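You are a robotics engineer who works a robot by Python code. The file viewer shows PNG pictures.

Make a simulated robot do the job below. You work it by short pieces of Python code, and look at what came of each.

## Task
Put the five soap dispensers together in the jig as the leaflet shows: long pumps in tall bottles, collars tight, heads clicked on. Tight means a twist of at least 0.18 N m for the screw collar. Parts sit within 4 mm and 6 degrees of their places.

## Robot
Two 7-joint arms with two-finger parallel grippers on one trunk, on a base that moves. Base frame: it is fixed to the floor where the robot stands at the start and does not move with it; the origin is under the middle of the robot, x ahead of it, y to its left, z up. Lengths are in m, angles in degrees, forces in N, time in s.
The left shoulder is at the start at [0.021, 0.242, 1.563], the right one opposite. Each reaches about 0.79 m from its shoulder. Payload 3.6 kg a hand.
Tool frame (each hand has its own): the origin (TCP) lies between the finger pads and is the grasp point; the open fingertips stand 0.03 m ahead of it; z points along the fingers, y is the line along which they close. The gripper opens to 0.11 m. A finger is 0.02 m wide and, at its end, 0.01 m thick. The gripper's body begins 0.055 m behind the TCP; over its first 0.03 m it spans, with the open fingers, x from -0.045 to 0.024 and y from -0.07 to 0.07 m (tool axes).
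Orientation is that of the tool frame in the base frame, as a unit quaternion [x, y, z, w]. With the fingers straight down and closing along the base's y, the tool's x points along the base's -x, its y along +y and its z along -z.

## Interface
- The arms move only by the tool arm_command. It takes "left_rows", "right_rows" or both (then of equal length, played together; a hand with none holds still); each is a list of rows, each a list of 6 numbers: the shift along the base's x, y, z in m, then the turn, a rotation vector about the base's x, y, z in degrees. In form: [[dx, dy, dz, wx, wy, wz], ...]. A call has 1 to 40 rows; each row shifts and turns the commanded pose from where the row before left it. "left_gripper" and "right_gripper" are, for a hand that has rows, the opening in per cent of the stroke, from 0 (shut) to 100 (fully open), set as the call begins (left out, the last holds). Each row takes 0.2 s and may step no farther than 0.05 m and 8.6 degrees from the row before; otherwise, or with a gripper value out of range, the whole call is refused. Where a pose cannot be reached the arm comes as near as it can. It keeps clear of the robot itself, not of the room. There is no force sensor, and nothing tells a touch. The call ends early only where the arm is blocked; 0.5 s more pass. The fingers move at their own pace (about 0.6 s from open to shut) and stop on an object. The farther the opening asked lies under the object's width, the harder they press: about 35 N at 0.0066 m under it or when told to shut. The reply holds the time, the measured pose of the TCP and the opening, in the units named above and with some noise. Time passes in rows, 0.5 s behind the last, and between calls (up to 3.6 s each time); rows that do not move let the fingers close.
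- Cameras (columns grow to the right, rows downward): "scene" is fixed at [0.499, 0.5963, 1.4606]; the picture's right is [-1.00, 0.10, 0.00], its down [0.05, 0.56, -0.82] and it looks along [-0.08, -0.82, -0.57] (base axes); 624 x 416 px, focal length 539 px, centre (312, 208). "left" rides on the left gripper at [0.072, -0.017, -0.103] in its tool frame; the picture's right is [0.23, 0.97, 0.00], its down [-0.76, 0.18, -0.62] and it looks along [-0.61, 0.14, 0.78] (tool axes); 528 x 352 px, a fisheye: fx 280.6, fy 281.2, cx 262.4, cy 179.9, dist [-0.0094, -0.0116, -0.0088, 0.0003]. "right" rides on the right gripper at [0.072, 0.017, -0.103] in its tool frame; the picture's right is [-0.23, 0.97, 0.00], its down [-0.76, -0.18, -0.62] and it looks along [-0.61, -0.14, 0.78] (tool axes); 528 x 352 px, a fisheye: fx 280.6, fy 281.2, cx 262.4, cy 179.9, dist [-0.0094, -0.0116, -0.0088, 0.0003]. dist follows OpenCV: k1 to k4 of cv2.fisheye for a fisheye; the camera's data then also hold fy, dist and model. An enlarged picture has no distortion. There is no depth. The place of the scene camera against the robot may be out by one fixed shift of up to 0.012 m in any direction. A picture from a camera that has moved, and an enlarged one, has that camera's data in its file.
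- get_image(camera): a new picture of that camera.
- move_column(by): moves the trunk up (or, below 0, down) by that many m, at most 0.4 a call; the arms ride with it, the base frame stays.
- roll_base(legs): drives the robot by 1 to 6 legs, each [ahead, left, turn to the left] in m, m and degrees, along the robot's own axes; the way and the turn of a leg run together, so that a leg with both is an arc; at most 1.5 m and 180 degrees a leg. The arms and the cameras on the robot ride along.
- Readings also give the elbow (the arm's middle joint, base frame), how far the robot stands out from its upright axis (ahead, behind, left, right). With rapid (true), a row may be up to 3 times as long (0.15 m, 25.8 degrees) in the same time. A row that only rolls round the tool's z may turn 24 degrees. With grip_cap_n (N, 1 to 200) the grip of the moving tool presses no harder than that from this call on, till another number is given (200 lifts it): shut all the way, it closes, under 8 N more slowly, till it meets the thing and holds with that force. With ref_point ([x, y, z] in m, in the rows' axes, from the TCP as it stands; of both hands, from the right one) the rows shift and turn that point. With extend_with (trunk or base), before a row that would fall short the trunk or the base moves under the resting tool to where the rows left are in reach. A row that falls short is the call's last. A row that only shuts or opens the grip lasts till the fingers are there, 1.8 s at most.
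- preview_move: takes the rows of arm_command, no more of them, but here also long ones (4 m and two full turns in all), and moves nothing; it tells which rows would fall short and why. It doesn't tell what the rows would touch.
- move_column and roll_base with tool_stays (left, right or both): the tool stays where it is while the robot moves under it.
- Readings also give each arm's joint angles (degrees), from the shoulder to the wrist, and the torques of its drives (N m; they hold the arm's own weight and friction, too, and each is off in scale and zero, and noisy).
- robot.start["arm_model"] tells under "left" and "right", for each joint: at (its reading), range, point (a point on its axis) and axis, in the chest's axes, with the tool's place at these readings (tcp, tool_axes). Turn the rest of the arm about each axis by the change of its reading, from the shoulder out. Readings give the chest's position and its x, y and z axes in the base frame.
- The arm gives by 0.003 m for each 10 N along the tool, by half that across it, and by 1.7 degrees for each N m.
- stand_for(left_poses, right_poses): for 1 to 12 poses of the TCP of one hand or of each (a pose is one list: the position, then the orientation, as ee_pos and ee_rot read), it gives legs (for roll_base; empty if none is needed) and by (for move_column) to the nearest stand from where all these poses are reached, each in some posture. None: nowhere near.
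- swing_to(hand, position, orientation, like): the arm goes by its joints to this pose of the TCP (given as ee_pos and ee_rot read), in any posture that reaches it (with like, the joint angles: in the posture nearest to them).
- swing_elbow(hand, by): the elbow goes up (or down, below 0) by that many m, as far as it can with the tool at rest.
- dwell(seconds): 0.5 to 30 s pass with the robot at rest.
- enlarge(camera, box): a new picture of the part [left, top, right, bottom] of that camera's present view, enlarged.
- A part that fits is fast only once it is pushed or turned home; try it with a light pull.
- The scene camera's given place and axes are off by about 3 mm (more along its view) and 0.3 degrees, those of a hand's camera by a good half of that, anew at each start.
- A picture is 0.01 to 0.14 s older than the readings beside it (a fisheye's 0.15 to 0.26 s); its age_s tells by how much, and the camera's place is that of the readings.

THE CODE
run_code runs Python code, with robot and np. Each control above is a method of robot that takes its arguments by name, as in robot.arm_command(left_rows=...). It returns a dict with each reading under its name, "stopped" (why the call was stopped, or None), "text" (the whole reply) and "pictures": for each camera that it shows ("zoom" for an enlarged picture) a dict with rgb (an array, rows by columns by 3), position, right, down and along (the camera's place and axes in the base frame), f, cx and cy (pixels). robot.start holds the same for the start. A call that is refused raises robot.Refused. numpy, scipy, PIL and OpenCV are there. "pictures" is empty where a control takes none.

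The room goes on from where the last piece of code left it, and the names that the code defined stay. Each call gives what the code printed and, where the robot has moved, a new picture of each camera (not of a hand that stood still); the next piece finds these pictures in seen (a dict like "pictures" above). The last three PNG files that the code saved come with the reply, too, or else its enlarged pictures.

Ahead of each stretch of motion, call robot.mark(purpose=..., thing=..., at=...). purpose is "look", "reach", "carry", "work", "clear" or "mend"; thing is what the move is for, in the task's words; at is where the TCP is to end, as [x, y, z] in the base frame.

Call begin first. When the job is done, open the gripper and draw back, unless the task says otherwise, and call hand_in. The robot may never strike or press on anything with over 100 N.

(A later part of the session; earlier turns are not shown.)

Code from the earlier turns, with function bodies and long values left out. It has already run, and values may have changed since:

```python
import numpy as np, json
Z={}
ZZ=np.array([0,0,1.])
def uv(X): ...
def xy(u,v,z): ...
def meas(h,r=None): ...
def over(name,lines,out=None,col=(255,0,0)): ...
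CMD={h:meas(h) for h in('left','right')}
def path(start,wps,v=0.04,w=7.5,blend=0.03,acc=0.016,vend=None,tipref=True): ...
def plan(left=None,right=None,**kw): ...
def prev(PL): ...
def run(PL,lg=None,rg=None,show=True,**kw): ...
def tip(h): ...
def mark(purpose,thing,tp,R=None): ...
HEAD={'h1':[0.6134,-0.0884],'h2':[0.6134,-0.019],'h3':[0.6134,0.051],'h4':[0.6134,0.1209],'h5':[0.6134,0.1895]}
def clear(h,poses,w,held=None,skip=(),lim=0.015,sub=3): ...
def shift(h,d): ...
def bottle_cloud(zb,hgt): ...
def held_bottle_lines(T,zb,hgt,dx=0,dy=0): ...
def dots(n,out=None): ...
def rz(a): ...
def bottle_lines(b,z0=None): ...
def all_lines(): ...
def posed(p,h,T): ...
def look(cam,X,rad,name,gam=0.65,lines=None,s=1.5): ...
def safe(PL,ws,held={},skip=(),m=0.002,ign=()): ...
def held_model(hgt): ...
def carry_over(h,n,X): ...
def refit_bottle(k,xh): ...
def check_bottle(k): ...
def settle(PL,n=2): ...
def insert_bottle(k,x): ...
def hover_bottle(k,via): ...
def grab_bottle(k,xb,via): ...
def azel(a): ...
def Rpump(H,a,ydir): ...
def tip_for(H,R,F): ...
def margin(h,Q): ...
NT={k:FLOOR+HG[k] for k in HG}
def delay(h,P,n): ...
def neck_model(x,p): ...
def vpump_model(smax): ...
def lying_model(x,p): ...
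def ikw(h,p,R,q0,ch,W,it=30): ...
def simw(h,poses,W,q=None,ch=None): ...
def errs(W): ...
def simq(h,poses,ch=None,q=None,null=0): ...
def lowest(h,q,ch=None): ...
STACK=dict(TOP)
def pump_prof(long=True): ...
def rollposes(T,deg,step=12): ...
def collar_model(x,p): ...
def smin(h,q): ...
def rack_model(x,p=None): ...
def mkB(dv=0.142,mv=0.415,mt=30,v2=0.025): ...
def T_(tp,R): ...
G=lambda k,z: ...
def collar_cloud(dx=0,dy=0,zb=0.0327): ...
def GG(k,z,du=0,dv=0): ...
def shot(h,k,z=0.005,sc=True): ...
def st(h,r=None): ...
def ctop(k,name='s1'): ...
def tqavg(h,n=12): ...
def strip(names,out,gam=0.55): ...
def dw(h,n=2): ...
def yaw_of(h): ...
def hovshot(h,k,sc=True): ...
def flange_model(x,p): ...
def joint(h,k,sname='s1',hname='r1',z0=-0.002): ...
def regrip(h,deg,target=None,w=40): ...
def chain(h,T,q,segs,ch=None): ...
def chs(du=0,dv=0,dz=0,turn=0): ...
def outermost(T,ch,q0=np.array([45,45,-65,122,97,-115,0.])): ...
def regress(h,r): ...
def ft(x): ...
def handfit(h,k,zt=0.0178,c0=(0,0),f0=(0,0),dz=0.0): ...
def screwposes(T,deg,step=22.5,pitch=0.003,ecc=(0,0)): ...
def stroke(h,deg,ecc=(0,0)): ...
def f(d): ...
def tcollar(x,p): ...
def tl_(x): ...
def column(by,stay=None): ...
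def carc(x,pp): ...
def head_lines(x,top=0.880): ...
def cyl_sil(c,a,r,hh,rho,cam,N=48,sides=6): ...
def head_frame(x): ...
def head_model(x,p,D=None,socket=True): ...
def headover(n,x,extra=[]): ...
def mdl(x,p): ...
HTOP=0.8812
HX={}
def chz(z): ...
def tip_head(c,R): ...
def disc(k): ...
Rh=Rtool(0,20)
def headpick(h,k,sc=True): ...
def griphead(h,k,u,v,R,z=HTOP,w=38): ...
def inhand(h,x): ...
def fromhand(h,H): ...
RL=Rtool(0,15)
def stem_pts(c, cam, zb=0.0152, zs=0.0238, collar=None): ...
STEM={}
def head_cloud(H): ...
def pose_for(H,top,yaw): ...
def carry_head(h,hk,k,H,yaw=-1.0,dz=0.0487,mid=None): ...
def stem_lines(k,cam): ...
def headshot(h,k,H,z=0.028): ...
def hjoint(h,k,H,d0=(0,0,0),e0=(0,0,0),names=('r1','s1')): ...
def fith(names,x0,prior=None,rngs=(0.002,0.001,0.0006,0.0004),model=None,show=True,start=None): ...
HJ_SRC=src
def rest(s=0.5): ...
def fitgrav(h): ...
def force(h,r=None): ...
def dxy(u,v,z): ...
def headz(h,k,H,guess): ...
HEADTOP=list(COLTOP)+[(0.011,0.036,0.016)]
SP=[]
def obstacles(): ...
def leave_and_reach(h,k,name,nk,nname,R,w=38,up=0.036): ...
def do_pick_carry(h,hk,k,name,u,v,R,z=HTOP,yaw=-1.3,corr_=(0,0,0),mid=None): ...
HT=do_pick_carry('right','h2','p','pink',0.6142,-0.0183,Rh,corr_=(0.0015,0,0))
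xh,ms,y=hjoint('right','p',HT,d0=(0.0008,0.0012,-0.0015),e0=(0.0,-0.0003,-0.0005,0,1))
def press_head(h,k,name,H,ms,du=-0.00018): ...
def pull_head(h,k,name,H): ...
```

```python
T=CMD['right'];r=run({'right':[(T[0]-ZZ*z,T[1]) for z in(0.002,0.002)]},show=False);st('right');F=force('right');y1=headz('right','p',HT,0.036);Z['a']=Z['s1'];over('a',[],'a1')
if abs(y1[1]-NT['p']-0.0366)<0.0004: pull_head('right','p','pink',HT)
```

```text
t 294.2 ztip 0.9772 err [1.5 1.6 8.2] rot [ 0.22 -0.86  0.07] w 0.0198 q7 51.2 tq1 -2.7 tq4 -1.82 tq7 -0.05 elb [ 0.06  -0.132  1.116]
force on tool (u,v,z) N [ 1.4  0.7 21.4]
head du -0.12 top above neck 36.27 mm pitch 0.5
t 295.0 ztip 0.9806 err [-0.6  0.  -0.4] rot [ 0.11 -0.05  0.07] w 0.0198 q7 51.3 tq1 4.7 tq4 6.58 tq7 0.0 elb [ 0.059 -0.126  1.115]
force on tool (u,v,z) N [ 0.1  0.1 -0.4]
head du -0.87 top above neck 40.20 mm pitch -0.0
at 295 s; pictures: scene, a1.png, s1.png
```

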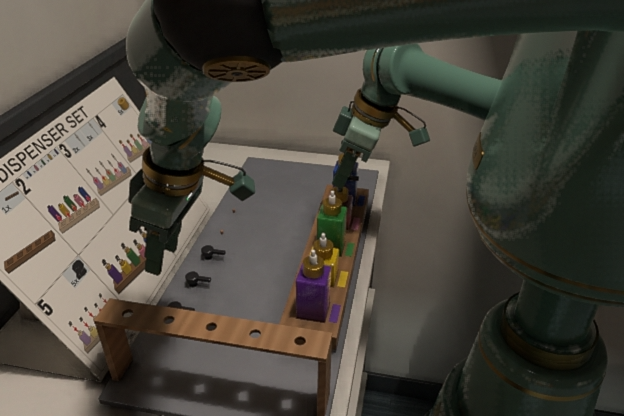

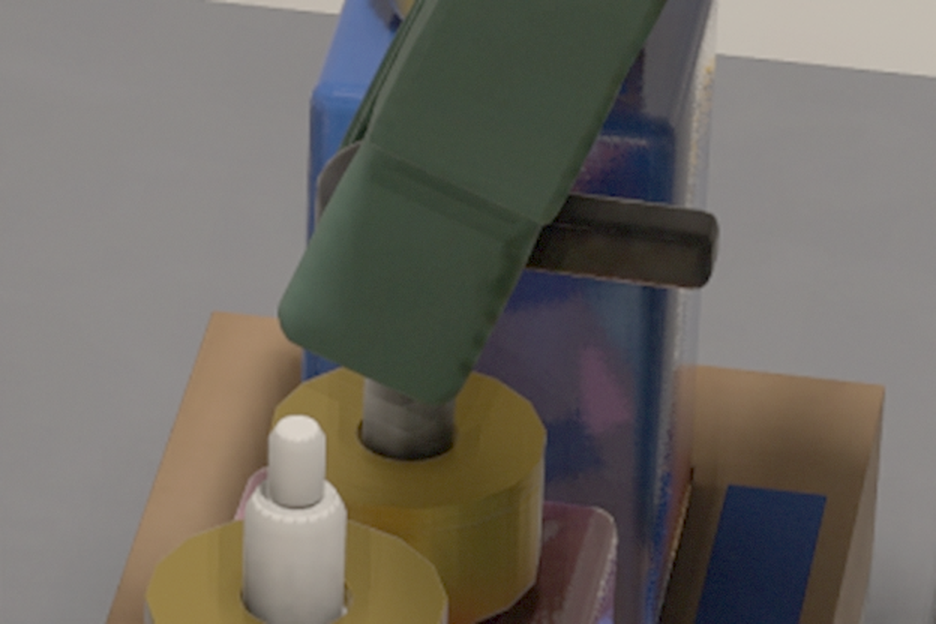

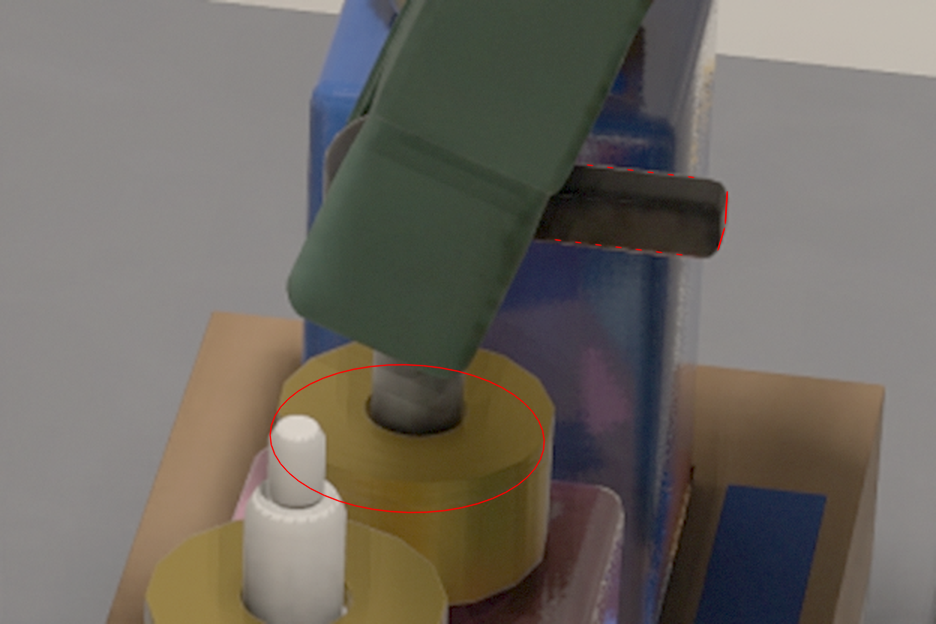

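```python
def setback(h,k,name,d=0.0045):
    T=CMD[h];mark('work','light pull on the head of the %s bottle'%name,tip(h)-ZZ*d,T[1])
    r=run({h:[(T[0]-ZZ*d*f,T[1]) for f in(0.6,1)]},show=False);st(h);force(h);STACK[k]=list(HEADTOP);SP.append(k)
def final_head(k,n='s2'):
    look('scene',GG(k,0.018,-0.006),0.035,n,gam=0.55);xb=fith([n],[*STEM[k][:2],NT[k]+0.036,-1,0],prior=[0.002,0.0001,0.002,4,4]);headover(n,xb);print(k,'top %.2f yaw %.1f pitch %.1f'%((xb[2]-NT[k])*1000,xb[3],xb[4]))
setback('right','p','pink')
if leave_and_reach('right','p','pink','h3','green',Rh):
    x=headpick('right','h3');final_head('p')
```

```text
t 295.7 ztip 0.9775 err [1.7 0.1 1. ] rot [ 0.23 -0.15  0.09] w 0.0198 q7 51.2 tq1 3.78 tq4 5.34 tq7 -0.03 elb [ 0.064 -0.129  1.119]
force on tool (u,v,z) N [-0.9  0.4  3.5]
preview {'right': 4} every row is in reach
clear right {'fing-Tp': (np.float64(5.5), 0), 'fing-Sp': (np.float64(13.1), 2)}
t 297.2 ztip 1.0124 err [ 1.   0.5 -0.1] rot [ 0.34 -0.14  0.11] w 0.0383 q7 52.9 tq1 4.92 tq4 6.33 tq7 0.04 elb [ 0.066 -0.111  1.117]
elbow v -0.1078915402434133 [ 34.  -6. -30.  47.  22. -73.  50.]
preview {'right': 12} every row is in reach
clear right {}
right t 299.6 tip [0.6172 0.0527 0.8987] err mm [ 1.3  0.7 -0.3] deg [-0.01 -0.14  0.16] w 0.0383 
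    q [33.8, -6.9, -27.5, 47.9, 20.4, -73.4, 48.5] tq [13.48, -2.8, 0.7, 6.47, -0.16, 0.13, 0.02] elbow [ 0.287 -0.061  1.184] chest z 1.4276
fit ['r1'] [0.6154 0.0517 0.8802 0.4019] n 92 inl 0.96 med 0.06mm
fit ['r1'] [0.6145 0.0518 0.8812 0.1413] n 92 inl 0.97 med 0.09mm
fit ['s2'] [ 0.4052 -0.0538  0.9881 -0.5898  0.1714] n 100 inl 0.99 med 0.10mm
p top 36.58 yaw -0.6 pitch 0.2
at 300 s; pictures: scene, right, r1.png, s1.png, s2.png
```

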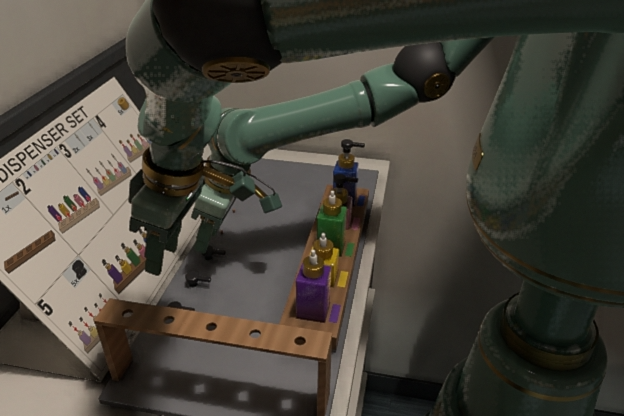

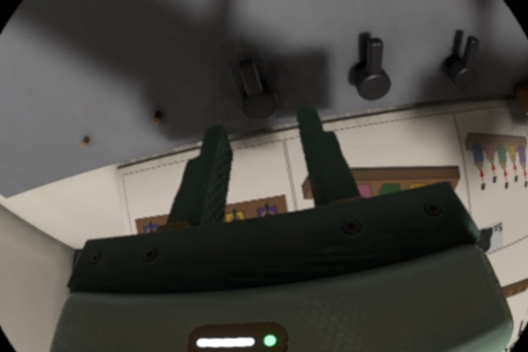

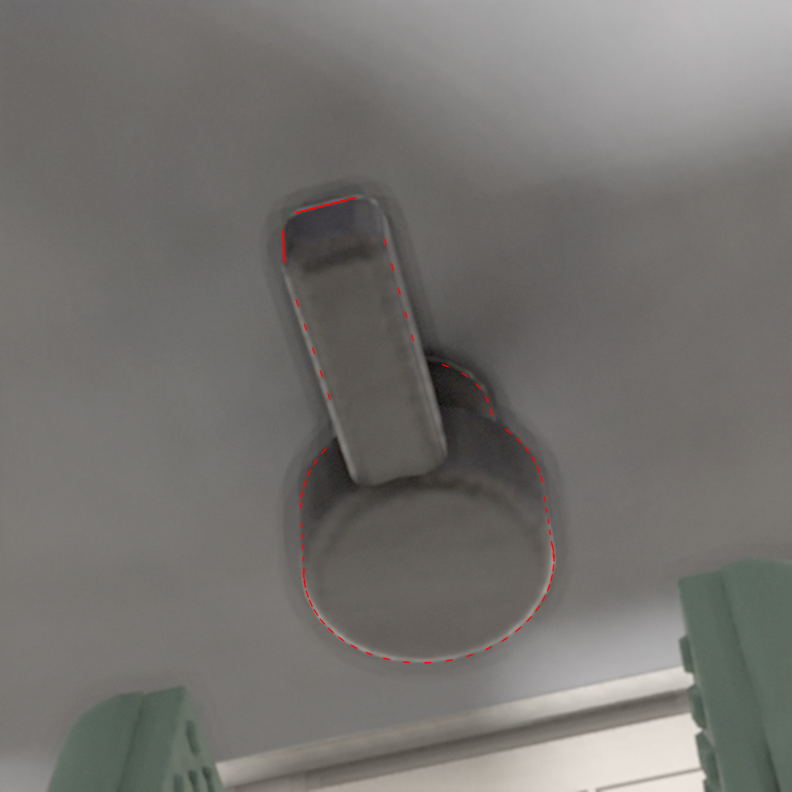

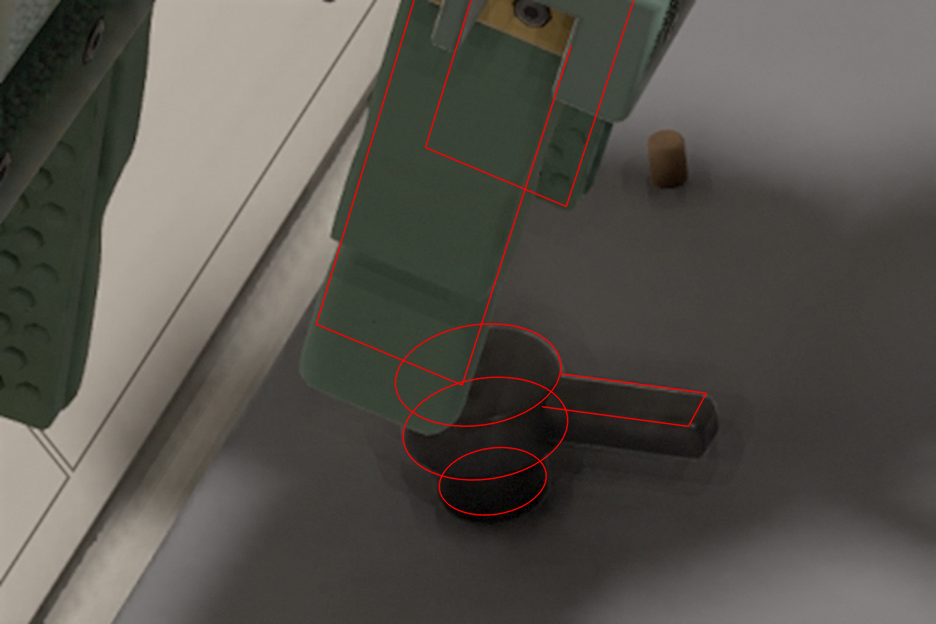

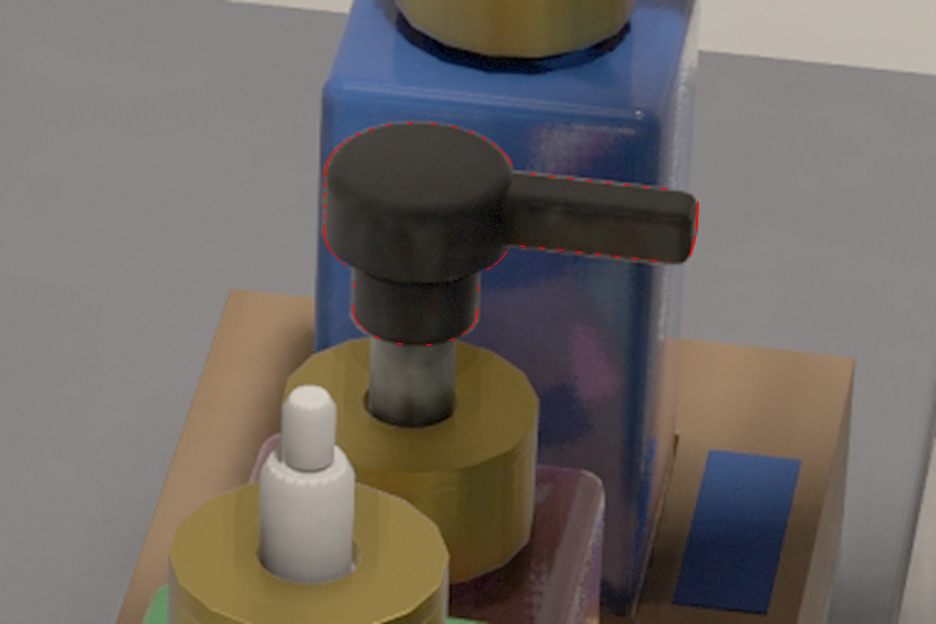

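```python
HT=do_pick_carry('right','h3','g','green',0.6143,0.0517,Rh,corr_=(0.002,0.0005,-0.0015))
xh,ms,y=hjoint('right','g',HT,d0=(0.0003,0.0005,-0.001),e0=(0.0,-0.0003,0.0005,0,1))
```

```text
preview {'right': 3} every row is in reach
clear right {'fing-mat': (np.float64(3.6), 2)}
right t 300.6 tip [0.6183 0.0517 0.8693] err mm [1.1 0.  0.3] deg [-0.01 -0.14  0.16] w 0.0383 
    q [37.8, -8.4, -29.5, 34.2, 18.1, -61.8, 46.2] tq [13.83, -3.38, 0.79, 6.13, -0.01, 0.08, -0.03] elbow [ 0.3   -0.055  1.196] chest z 1.4276
t 301.2 ztip 0.8677 err [ 0.7  0.5 -1.3] rot [-0.01 -0.14  0.16] w 0.02 q7 46.2 tq1 13.94 tq4 5.86 tq7 0.0 elb [ 0.3   -0.055  1.196]
elbow v -0.06625104309357267 [  -8.   -7.  -24.  123.   25. -121.   59.]
preview {'right': 13} every row is in reach
clear right {'fing-mat': (np.float64(6.8), 0), 'held-mat': (np.float64(1.6), 0), 'held-Tg': (np.float64(6.1), 10), 'fing-Tg': (np.float64(13.5), 10)}
right t 304.0 tip [0.4083 0.0218 1.0165] err mm [ 1.   1.2 -1. ] deg [-0.21  0.02 -0.22] w 0.0196 
    q [-5.0, -1.2, -27.5, 122.6, 29.9, -124.1, 66.9] tq [5.69, -2.3, -0.52, 5.95, -0.13, 0.14, -0.04] elbow [ 0.09  -0.09   1.113] chest z 1.4285
[ 0.4054  0.0215  1.0282 -1.3     0.     -0.    ]
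fit ['r1', 's1'] [-0.0001 -0.0004  0.0008  0.7222  0.7072 -0.0002  0.0006 -0.0012  0.     -0.    ] n 197 inl 0.91 med 0.09mm
in-hand change mm [-0.07 -0.41  0.82] tool offset [-0.19  0.6  -1.17] yaw -0.6 pitch 0.7 stem off [ 0.03 -0.04] mouth-stem mm [-0.54  0.23 28.95]
at 305 s; pictures: scene, right, r1.png, s1.png
```

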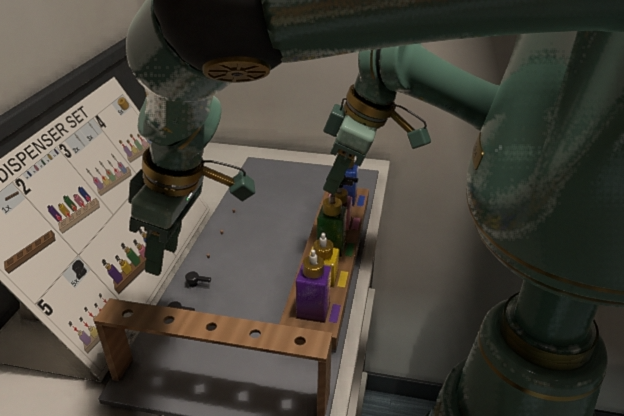

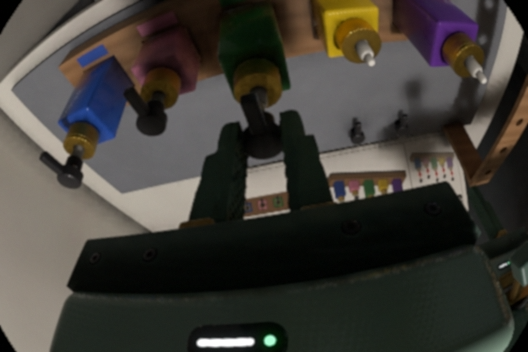

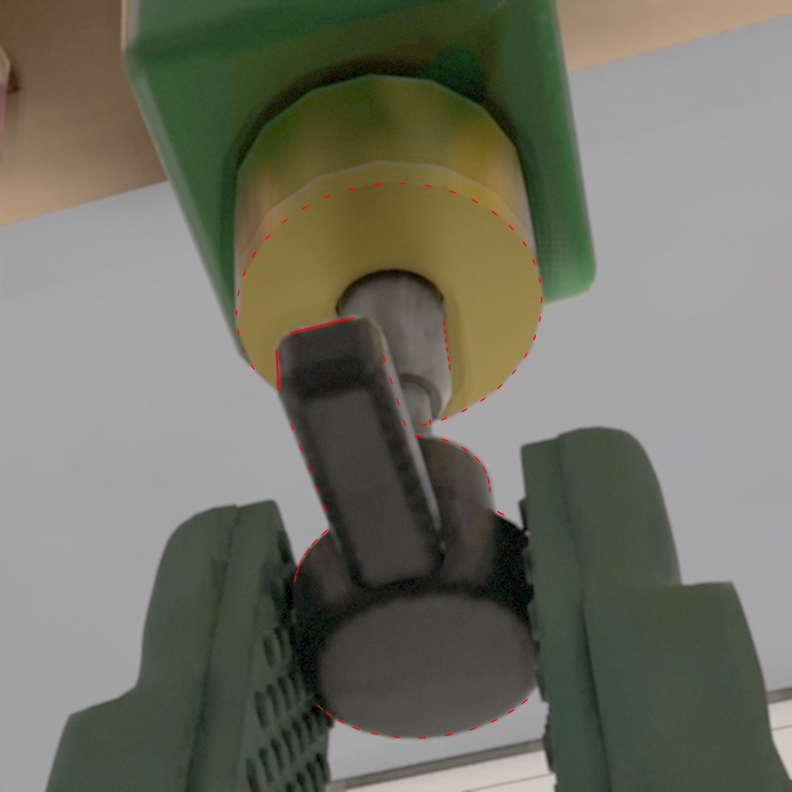

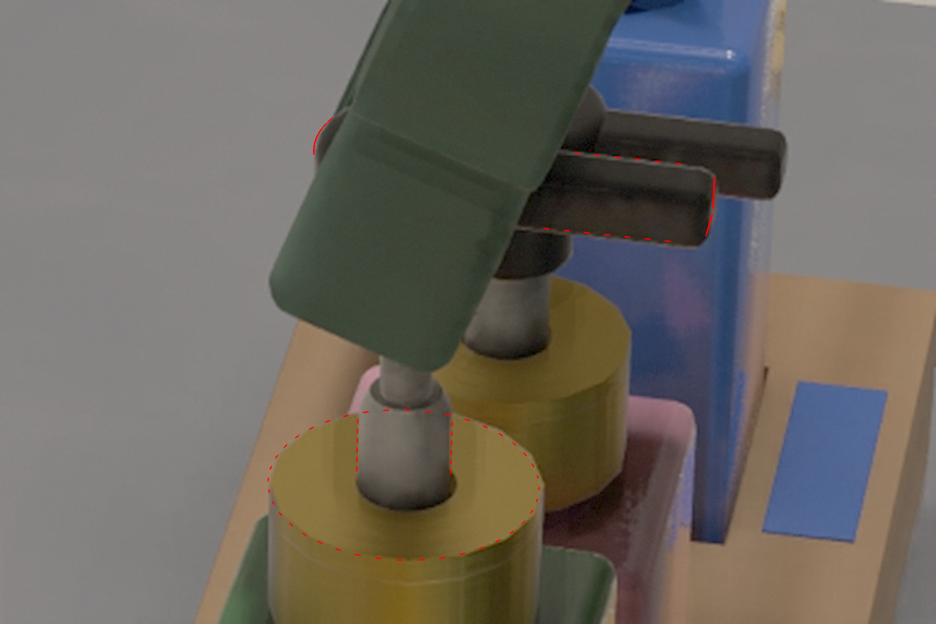

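```python
def press_head(h,k,name,H,ms,du=-0.00018):
    t0=tip(h);Rt=CMD[h][1];c=-ms[:2]+[du,0];d1=ms[2]-0.0185
    P=plan(**{h:[(t0+dxy(c[0],c[1],-0.0005),Rt,0.003),(t0+dxy(c[0],c[1],-d1),Rt,0.004)]},blend=0.002)
    mark('carry','head onto the %s bottle'%name,t0+dxy(c[0],c[1],-d1),Rt)
    if not prev(P): return False
    r=run(P,show=False);st(h);F=force(h);y=headz(h,k,H,0.0405)
    if y[1]-NT[k]>0.0425 or abs(y[2])>3.5: print('not entered');return False
    T=CMD[h];mark('work','press the head on the %s bottle home'%name,tip(h)-ZZ*0.0105,Rt)
    r=run({h:[(T[0]-ZZ*z,T[1]) for z in(0.003,0.006,0.009,0.0105,0.0105)]},show=False);st(h);F=force(h);y=headz(h,k,H,0.036);Z['a']=Z['s1'];over('a',[],'a1')
    if y[1]-NT[k]>0.0367 or F[2]<15: print('not home?');return False
    return pull_head(h,k,name,H)
print(press_head('right','g','green',HT,ms))
```

```text
preview {'right': 3} every row is in reach
t 305.5 ztip 1.0089 err [0.7 1.3 1.8] rot [-0.16 -0.34 -0.23] w 0.0196 q7 66.8 tq1 2.58 tq4 3.55 tq7 -0.02 elb [ 0.09  -0.099  1.114]
force on tool (u,v,z) N [-0.2 -0.3  7.9]
head du 0.21 top above neck 40.91 mm pitch -0.2
t 306.5 ztip 1.0033 err [0.3 0.8 6.7] rot [-0.11 -0.67 -0.22] w 0.0196 q7 66.7 tq1 -1.82 tq4 -0.76 tq7 0.01 elb [ 0.091 -0.105  1.116]
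force on tool (u,v,z) N [ 1.6 -0.9 19.2]
head du -0.06 top above neck 35.59 mm pitch 0.2
t 307.4 ztip 1.0061 err [-0.2  0.3 -1.1] rot [-0.13  0.14 -0.09] w 0.0196 q7 66.4 tq1 5.74 tq4 6.6 tq7 -0.02 elb [ 0.09  -0.1    1.114]
force on tool (u,v,z) N [ 0.5  0.  -1.6]
head du -0.07 top above neck 38.18 mm pitch -0.2
True
at 307 s; pictures: scene, right, a1.png, s1.png
```

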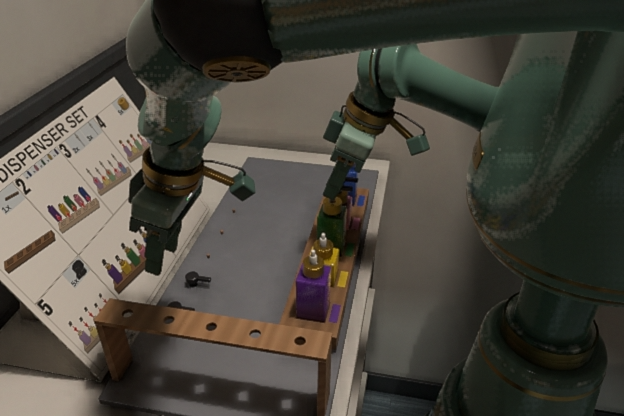

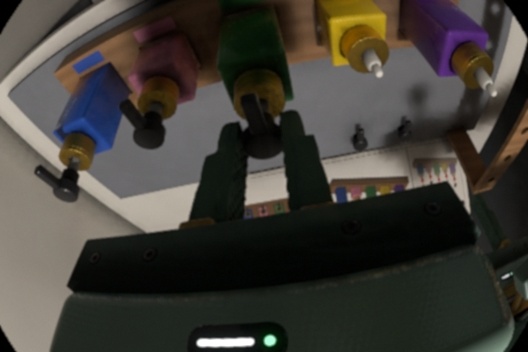

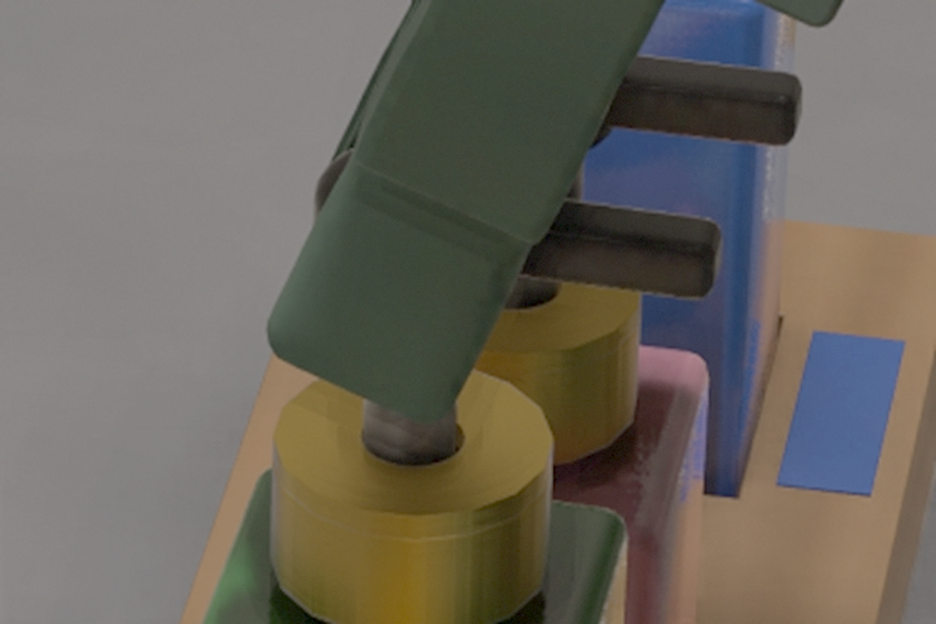

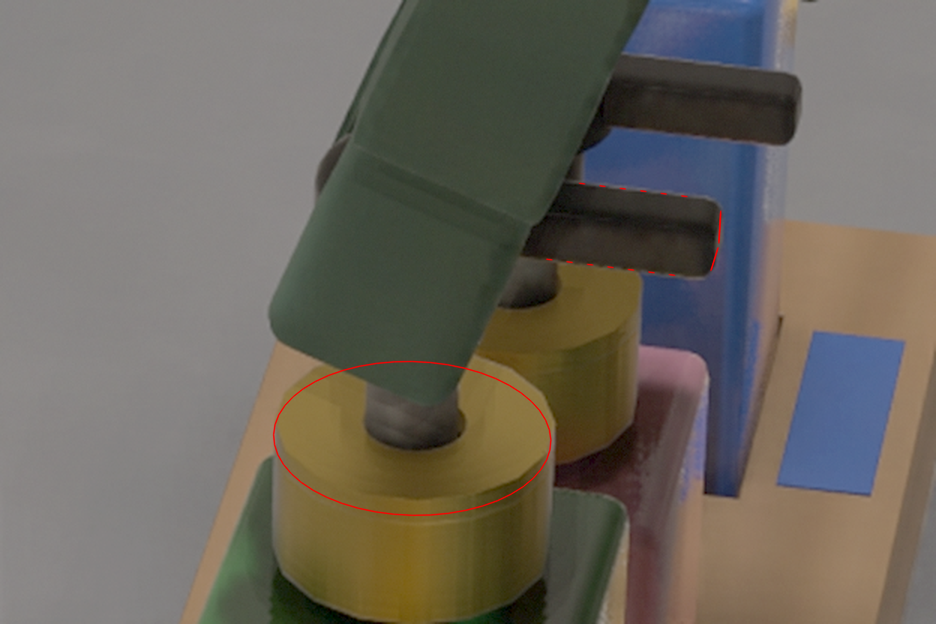

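```python
setback('right','g','green',0.0036)
park=xy(0.56,-0.09,1.03)
t0=tip('right');R0_=CMD['right'][1]
P={'right':delay('right',path(CMD['right'],[(t0+ZZ*0.042,R0_,0.03),(xy(0.47,-0.02,1.05),Rh),(park,Rh)]),1)}
S=simq('right',P['right']);print(np.round(S[-1][0]),S[-1][3])
S2=simq('right',[P['right'][-1]]*4,chz(1.345),S[-1][0]);print(np.round(S2[-1][0]),S2[-1][3],outermost(P['right'][-1],chz(1.345),S2[-1][0]))
if safe(P,{'right':38},ign=('fing-Tg',)):
    mark('clear','head on the green bottle',park,Rh);run(P,rg=38);final_head('g')
for z in(1.345,1.36):
    print(z);q=simq('left',[CMD['left']]*3,chz(z))[-1][0];segs=[]
    for hk,k in(('h5','v'),('h4','y')):
        segs+=[('pick '+hk,[(tip_head(disc(hk),RL)+ZZ*0.04,RL),(tip_head(disc(hk),RL),RL)]),('place '+k,[(xy(*HEAD[hk],0.92),RL),(GG(k,0.055,0.04,0),RL),(G(k,0.038),RL),(G(k,0.018),RL),(G(k,0.055),RL)])]
    chain('left',CMD['left'],q,segs,chz(z))
```

```text
t 308.3 ztip 1.0045 err [1.1 2.2 0.9] rot [-0.1  -0.08 -0.09] w 0.0196 q7 66.4 tq1 4.5 tq4 4.88 tq7 0.01 elb [ 0.089 -0.101  1.114]
force on tool (u,v,z) N [-0.1 -0.1  3.3]
[  18.    4.   -8.   99.   44. -118.   48.] [ 0.2153 -0.1315  1.1396]
[  22.   -5.   -0.  110.   53. -145.   56.] [ 0.2499 -0.0845  1.0677] -0.2695268353471759
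preview {'right': 10} every row is in reach
clear right {'fing-Tg': (np.float64(6.9), 0), 'fing-Sg': (np.float64(14.5), 1)}
right t 311.1 tip [ 0.5611 -0.0901  1.0284] err mm [ 1.2 -0.1 -1.6] deg [ 0.13  0.1  -0.16] w 0.0378 
    q [18.7, 7.6, -11.3, 99.0, 46.4, -117.2, 51.7] tq [10.81, 1.59, 1.08, 6.49, -0.13, 0.23, 0.02] elbow [ 0.217 -0.149  1.142] chest z 1.4292
fit ['s2'] [ 0.4055  0.0215  1.016  -1.8734  0.0634] n 100 inl 0.89 med 0.09mm
g top 36.46 yaw -1.9 pitch 0.1
1.345
   pick h5 6 [  77    3 -127   59 -113   52 -125] elbow [0.409 0.365 1.258] v range 0.365 0.430 err 0.0000 marg 20.0
   place v 12 [ 104   11 -123  125 -133   76  -81] elbow [0.414 0.406 1.403] v range 0.369 0.415 err 0.0000 marg 19.0
   pick h4 10 [  73   -9 -126   44 -108   55 -130] elbow [0.395 0.299 1.241] v range 0.299 0.405 err 0.0000 marg 14.0
   place y 11 [  99   -4 -122  112 -129   75  -80] elbow [0.416 0.327 1.38 ] v range 0.305 0.341 err 0.0000 marg 15.0
1.36
   pick h5 6 [  75    2 -127   54 -112   50 -127] elbow [0.403 0.358 1.259] v range 0.358 0.426 err 0.0000 marg 20.0
   place v 12 [ 102   10 -124  124 -135   75  -81] elbow [0.414 0.403 1.407] v range 0.362 0.411 err 0.0000 marg 19.0
   pick h4 10 [  70  -11 -126   37 -107   54 -134] elbow [0.384 0.289 1.24 ] v range 0.289 0.402 err 0.0000 marg 12.0
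   place y 11 [  98   -4 -124  110 -130   73  -79] elbow [0.415 0.324 1.386] v range 0.296 0.337 err 0.0000 marg 13.0
at 311 s; pictures: scene, right, s2.png
```

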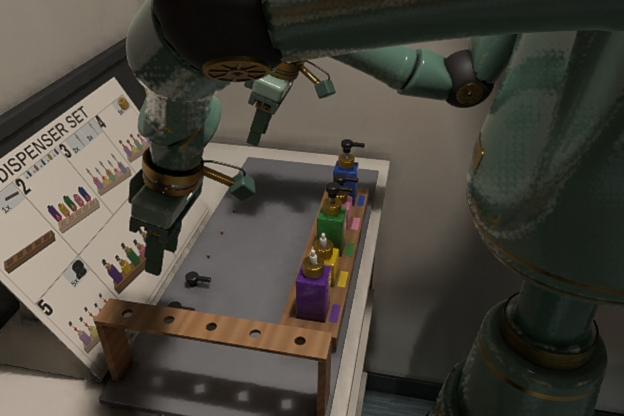

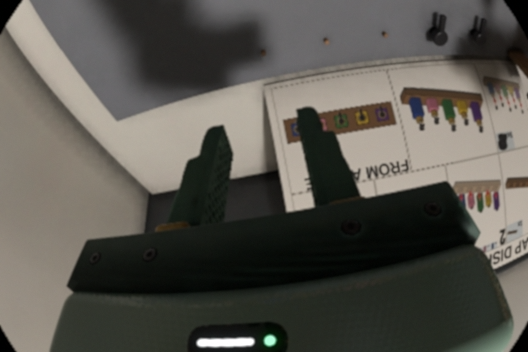

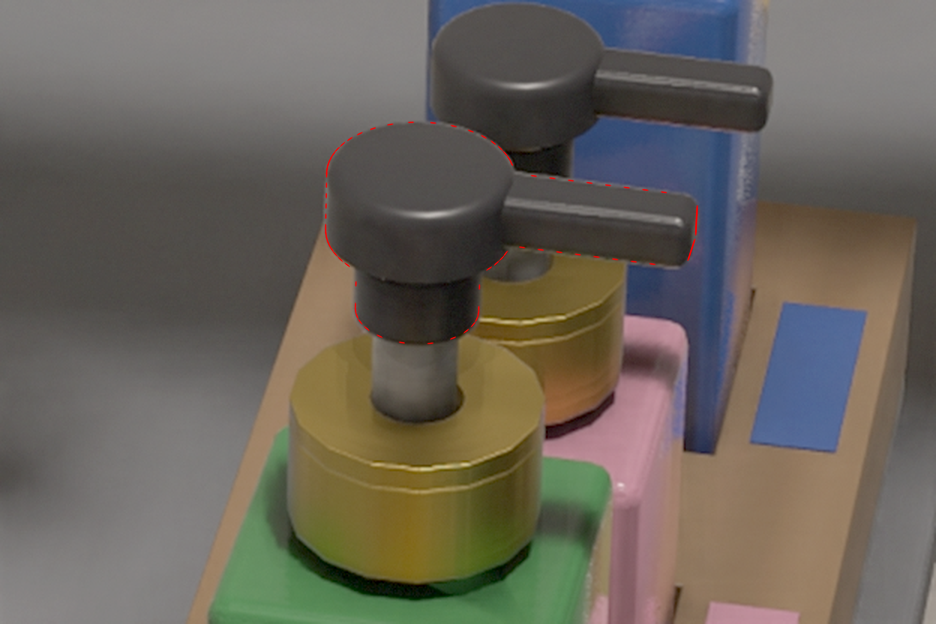

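```python
hov=tip_head(disc('h4'),RL)+ZZ*0.03
mark('reach','head for the yellow bottle',hov,RL)
r=column(-0.075,'both')
b=uv(hov)
P2=settle(plan(left=[(xy(b[0]-0.003,b[1]+0.015,b[2]+0.035),RL),(hov,RL,0.025)]),2)
if safe(P2,{'left':38}):
    run(P2);x=headpick('left','h4')
```

```text
None chest [0.086  0.1297 1.3537]
t 312.9 ztip 1.0003 err [2.  0.6 0.3] rot [ 0.26  0.29 -0.03] w 0.0382 q7 -122.1 tq1 12.38 tq4 -3.07 tq7 -0.08 elb [0.411 0.433 1.368]
    [97.8, 15.5, -125.4, 84.5, -113.7, 61.0, -122.1]
t 312.9 ztip 1.0289 err [ 1.3  0.1 -1.1] rot [ 0.13 -0.01 -0.05] w 0.0378 q7 60.6 tq1 11.32 tq4 5.39 tq7 -0.04 elb [ 0.248 -0.112  1.078]
    [23.9, 0.6, -4.7, 108.4, 56.4, -142.1, 60.6]
preview {'left': 9} every row is in reach
clear left {}
left t 314.9 tip [0.6153 0.1222 0.9005] err mm [0.1 0.6 1.7] deg [ 0.18 -0.08  0.06] w 0.0382 
    q [78.5, -7.0, -124.1, 48.6, -110.6, 58.2, -129.2] tq [12.78, -1.29, 4.47, -2.72, -0.44, -0.03, -0.07] elbow [0.4   0.308 1.264] chest z 1.3536
fit ['r1'] [0.6148 0.1216 0.8813 0.1633] n 94 inl 0.98 med 0.05mm
fit ['r1'] [0.6149 0.1216 0.8812 0.1484] n 94 inl 0.98 med 0.04mm
at 315 s; pictures: scene, left, r1.png, s1.png
```

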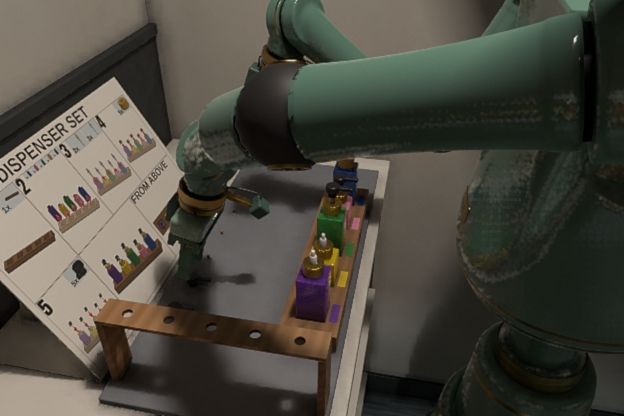

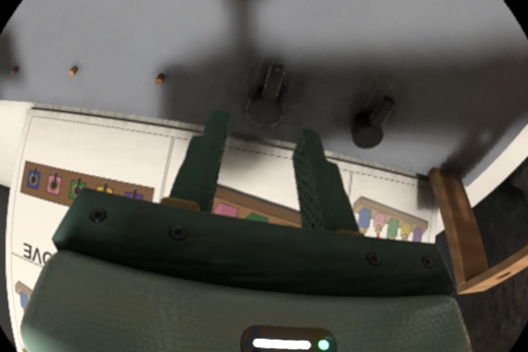

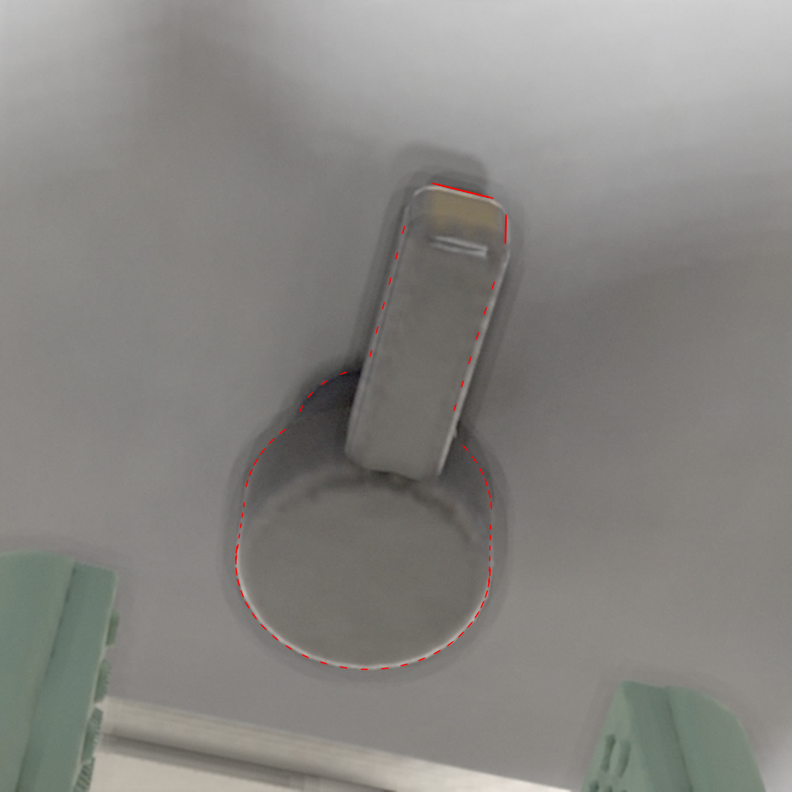

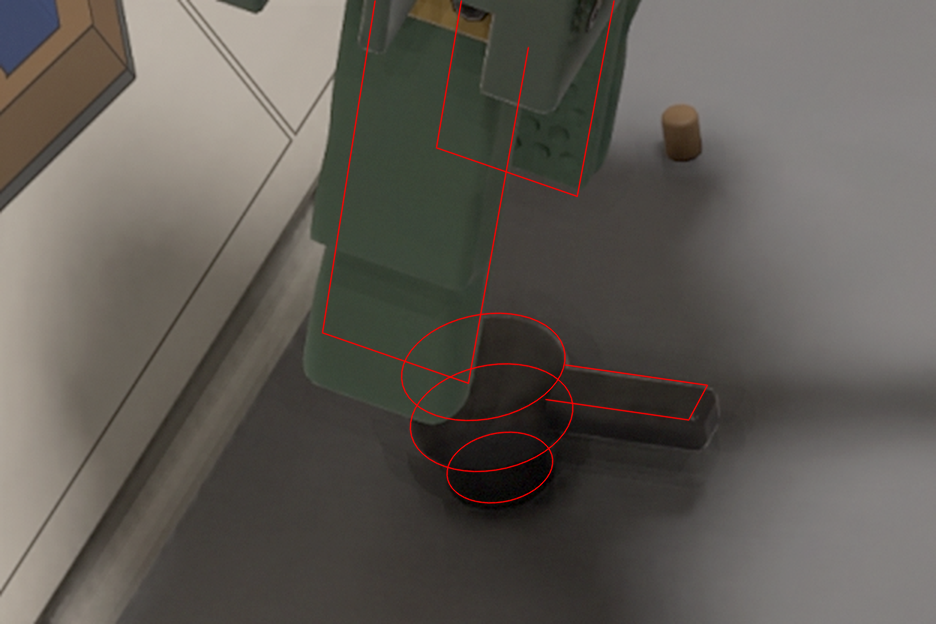

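```python
HT=do_pick_carry('left','h4','y','yellow',0.6140,0.1216,RL,corr_=(0.0015,0.0,-0.001))
```

```text
preview {'left': 3} every row is in reach
clear left {'fing-mat': (np.float64(4.2), 2)}
left t 316.0 tip [0.6181 0.1207 0.8696] err mm [ 2.  -0.9  0.8] deg [ 0.07  0.01 -0.07] w 0.0382 
    q [73.0, -9.9, -123.9, 39.5, -109.5, 56.1, -133.3] tq [12.02, -1.87, 3.82, -2.84, -0.34, -0.06, -0.15] elbow [0.383 0.293 1.239] chest z 1.3537
t 316.5 ztip 0.8690 err [ 1.4 -1.4  0.2] rot [ 0.07  0.01 -0.07] w 0.0203 q7 -133.8 tq1 12.46 tq4 -2.57 tq7 -0.07 elb [0.386 0.292 1.236]
elbow v 0.3002286444754354 [  97.   -3. -123.  109. -133.   74.  -81.]
preview {'left': 12} every row is in reach
clear left {'fing-mat': (np.float64(7.7), 0), 'held-mat': (np.float64(2.3), 0), 'held-Ty': (np.float64(5.8), 9), 'fing-Ty': (np.float64(13.7), 9)}
left t 319.0 tip [0.4085 0.0957 0.9883] err mm [ 1.3 -0.3 -0.5] deg [ 0.22 -0.1   0.21] w 0.0198 
    q [98.9, -4.9, -125.1, 108.4, -131.0, 71.9, -79.5] tq [8.86, 1.93, 6.31, -1.84, -0.39, 0.14, -0.14] elbow [0.414 0.322 1.374] chest z 1.3536
[ 0.4057  0.0958  1.0002 -1.3    -0.      0.    ]
at 320 s; pictures: scene, left, r1.png, s1.png
```

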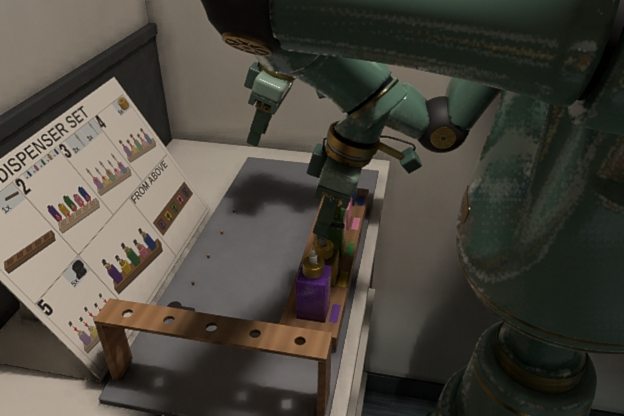

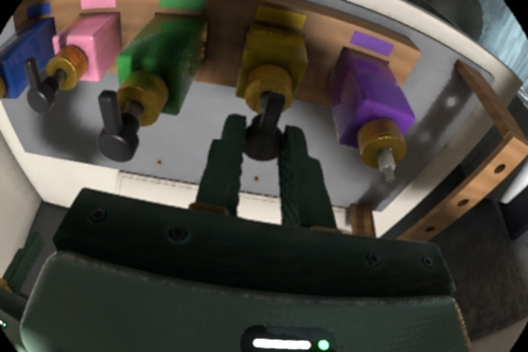

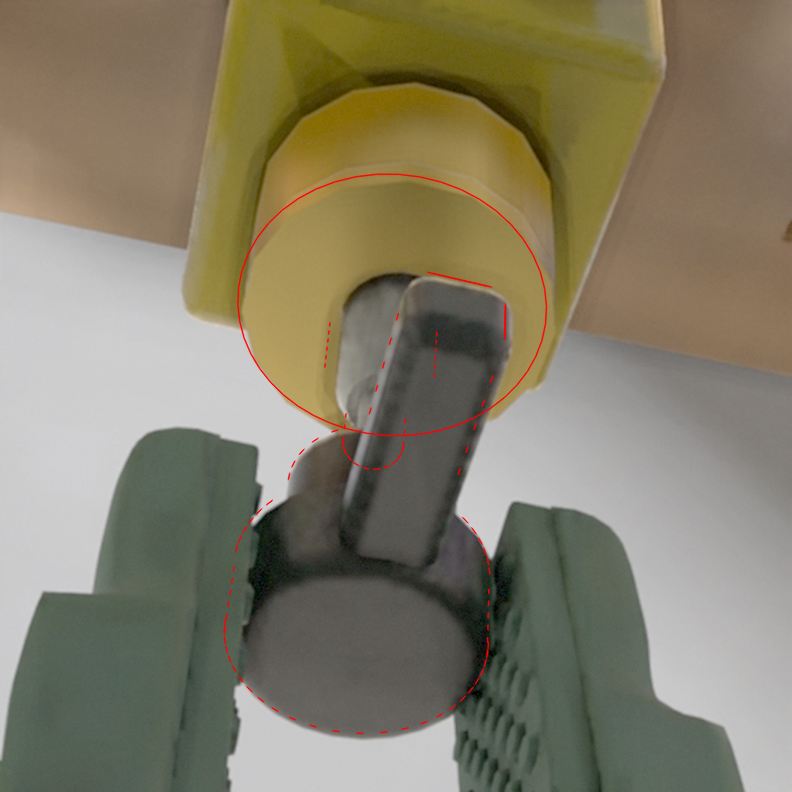

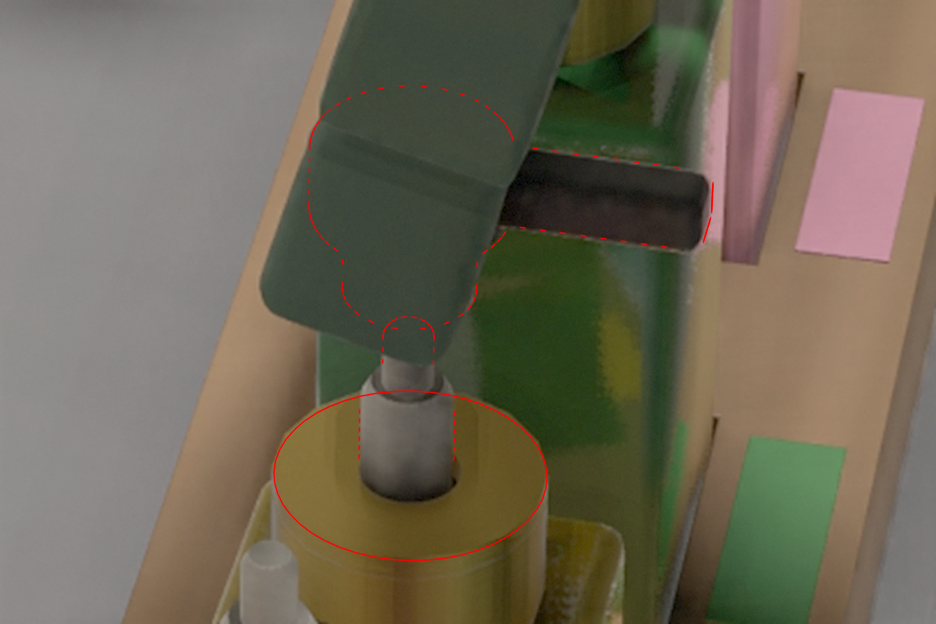

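```python
COLC={'y':0.4052,'v':0.4052}
HJ2=HJ_SRC.replace("Cc=np.array([STEM[k][0],STEM[k][1],NT[k]])","Cc=np.array([COLC.get(k,STEM[k][0]),STEM[k][1],NT[k]])");exec(HJ2)
xh,ms,y=hjoint('left','y',HT,d0=(0.0,-0.001,-0.0005),e0=(0.0003,0.0002,0.0003,0,0.5))
```

```text
fit ['r1', 's1'] [ 0.0002  0.0003  0.0004 -0.1754  0.3838  0.0003 -0.0013 -0.0013  0.     -0.    ] n 193 inl 0.98 med 0.06mm
in-hand change mm [0.16 0.25 0.4 ] tool offset [ 0.32 -1.28 -1.34] yaw -1.5 pitch 0.4 stem off [ 0.01 -0.03] mouth-stem mm [ 0.34 -1.   28.36]
at 320 s; pictures: r1.png, s1.png
```

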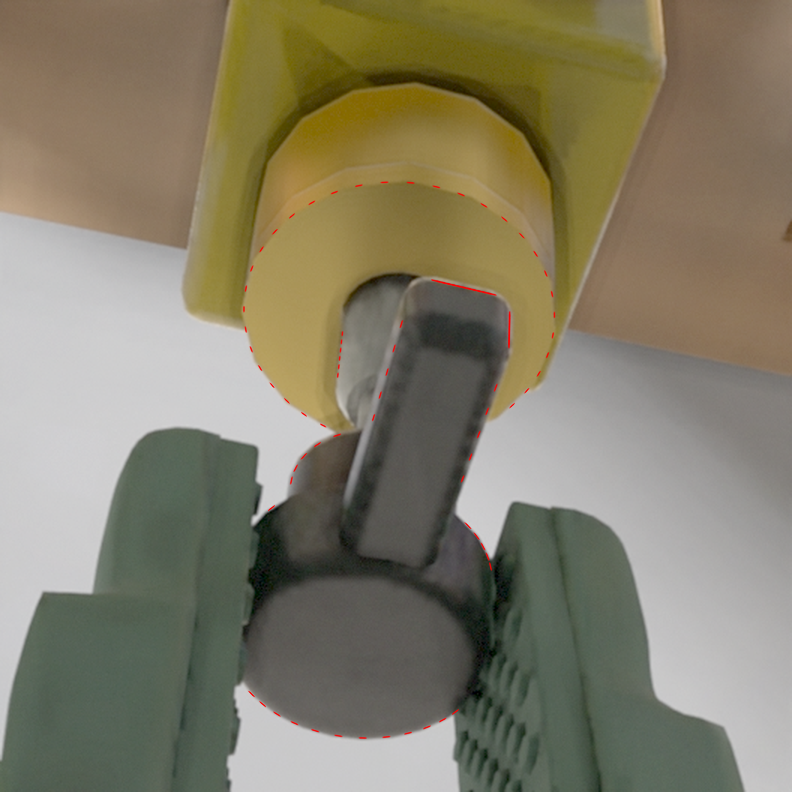

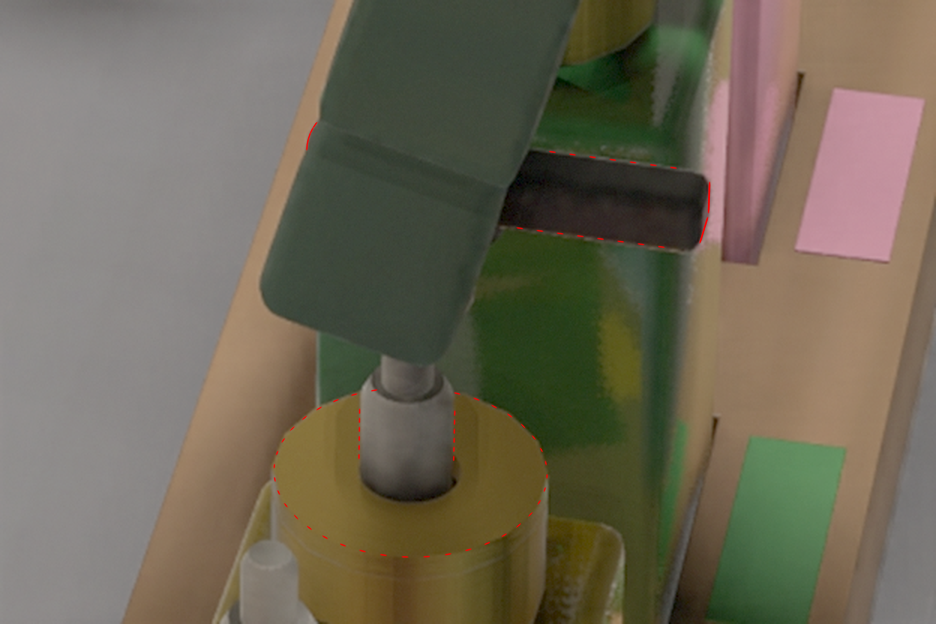

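```python
cl=clear('left',[(CMD['left'][0]-ZZ*0.014,CMD['left'][1])],38,skip=('Ty',),lim=0.025)
print(press_head('left','y','yellow',HT,ms,du=0.0))
```

```text
clear left {'fing-By': (np.float64(22.6), 0)}
preview {'left': 3} every row is in reach
t 320.4 ztip 0.9824 err [-0.5 -0.4  3.4] rot [ 0.14 -0.24  0.06] w 0.0198 q7 -79.5 tq1 6.37 tq4 -1.16 tq7 -0.11 elb [0.413 0.321 1.367]
force on tool (u,v,z) N [ 0.9 -0.9  6.2]
head du -0.47 top above neck 41.72 mm pitch -0.8
t 321.5 ztip 0.9773 err [ 0.2 -1.4  8.8] rot [ 0.06 -0.59  0.17] w 0.0198 q7 -79.0 tq1 1.74 tq4 -0.33 tq7 -0.09 elb [0.413 0.324 1.362]
force on tool (u,v,z) N [ 1.   0.7 22.7]
head du -0.17 top above neck 36.05 mm pitch -0.3
t 322.4 ztip 0.9810 err [ 0.6  0.4 -0.2] rot [ 0.46 -0.18  0.24] w 0.0198 q7 -79.7 tq1 9.02 tq4 -1.49 tq7 -0.15 elb [0.415 0.323 1.364]
force on tool (u,v,z) N [ 0.3 -0.4 -0.9]
head du -0.04 top above neck 40.20 mm pitch -0.0
True
at 322 s; pictures: scene, left, a1.png, s1.png
```

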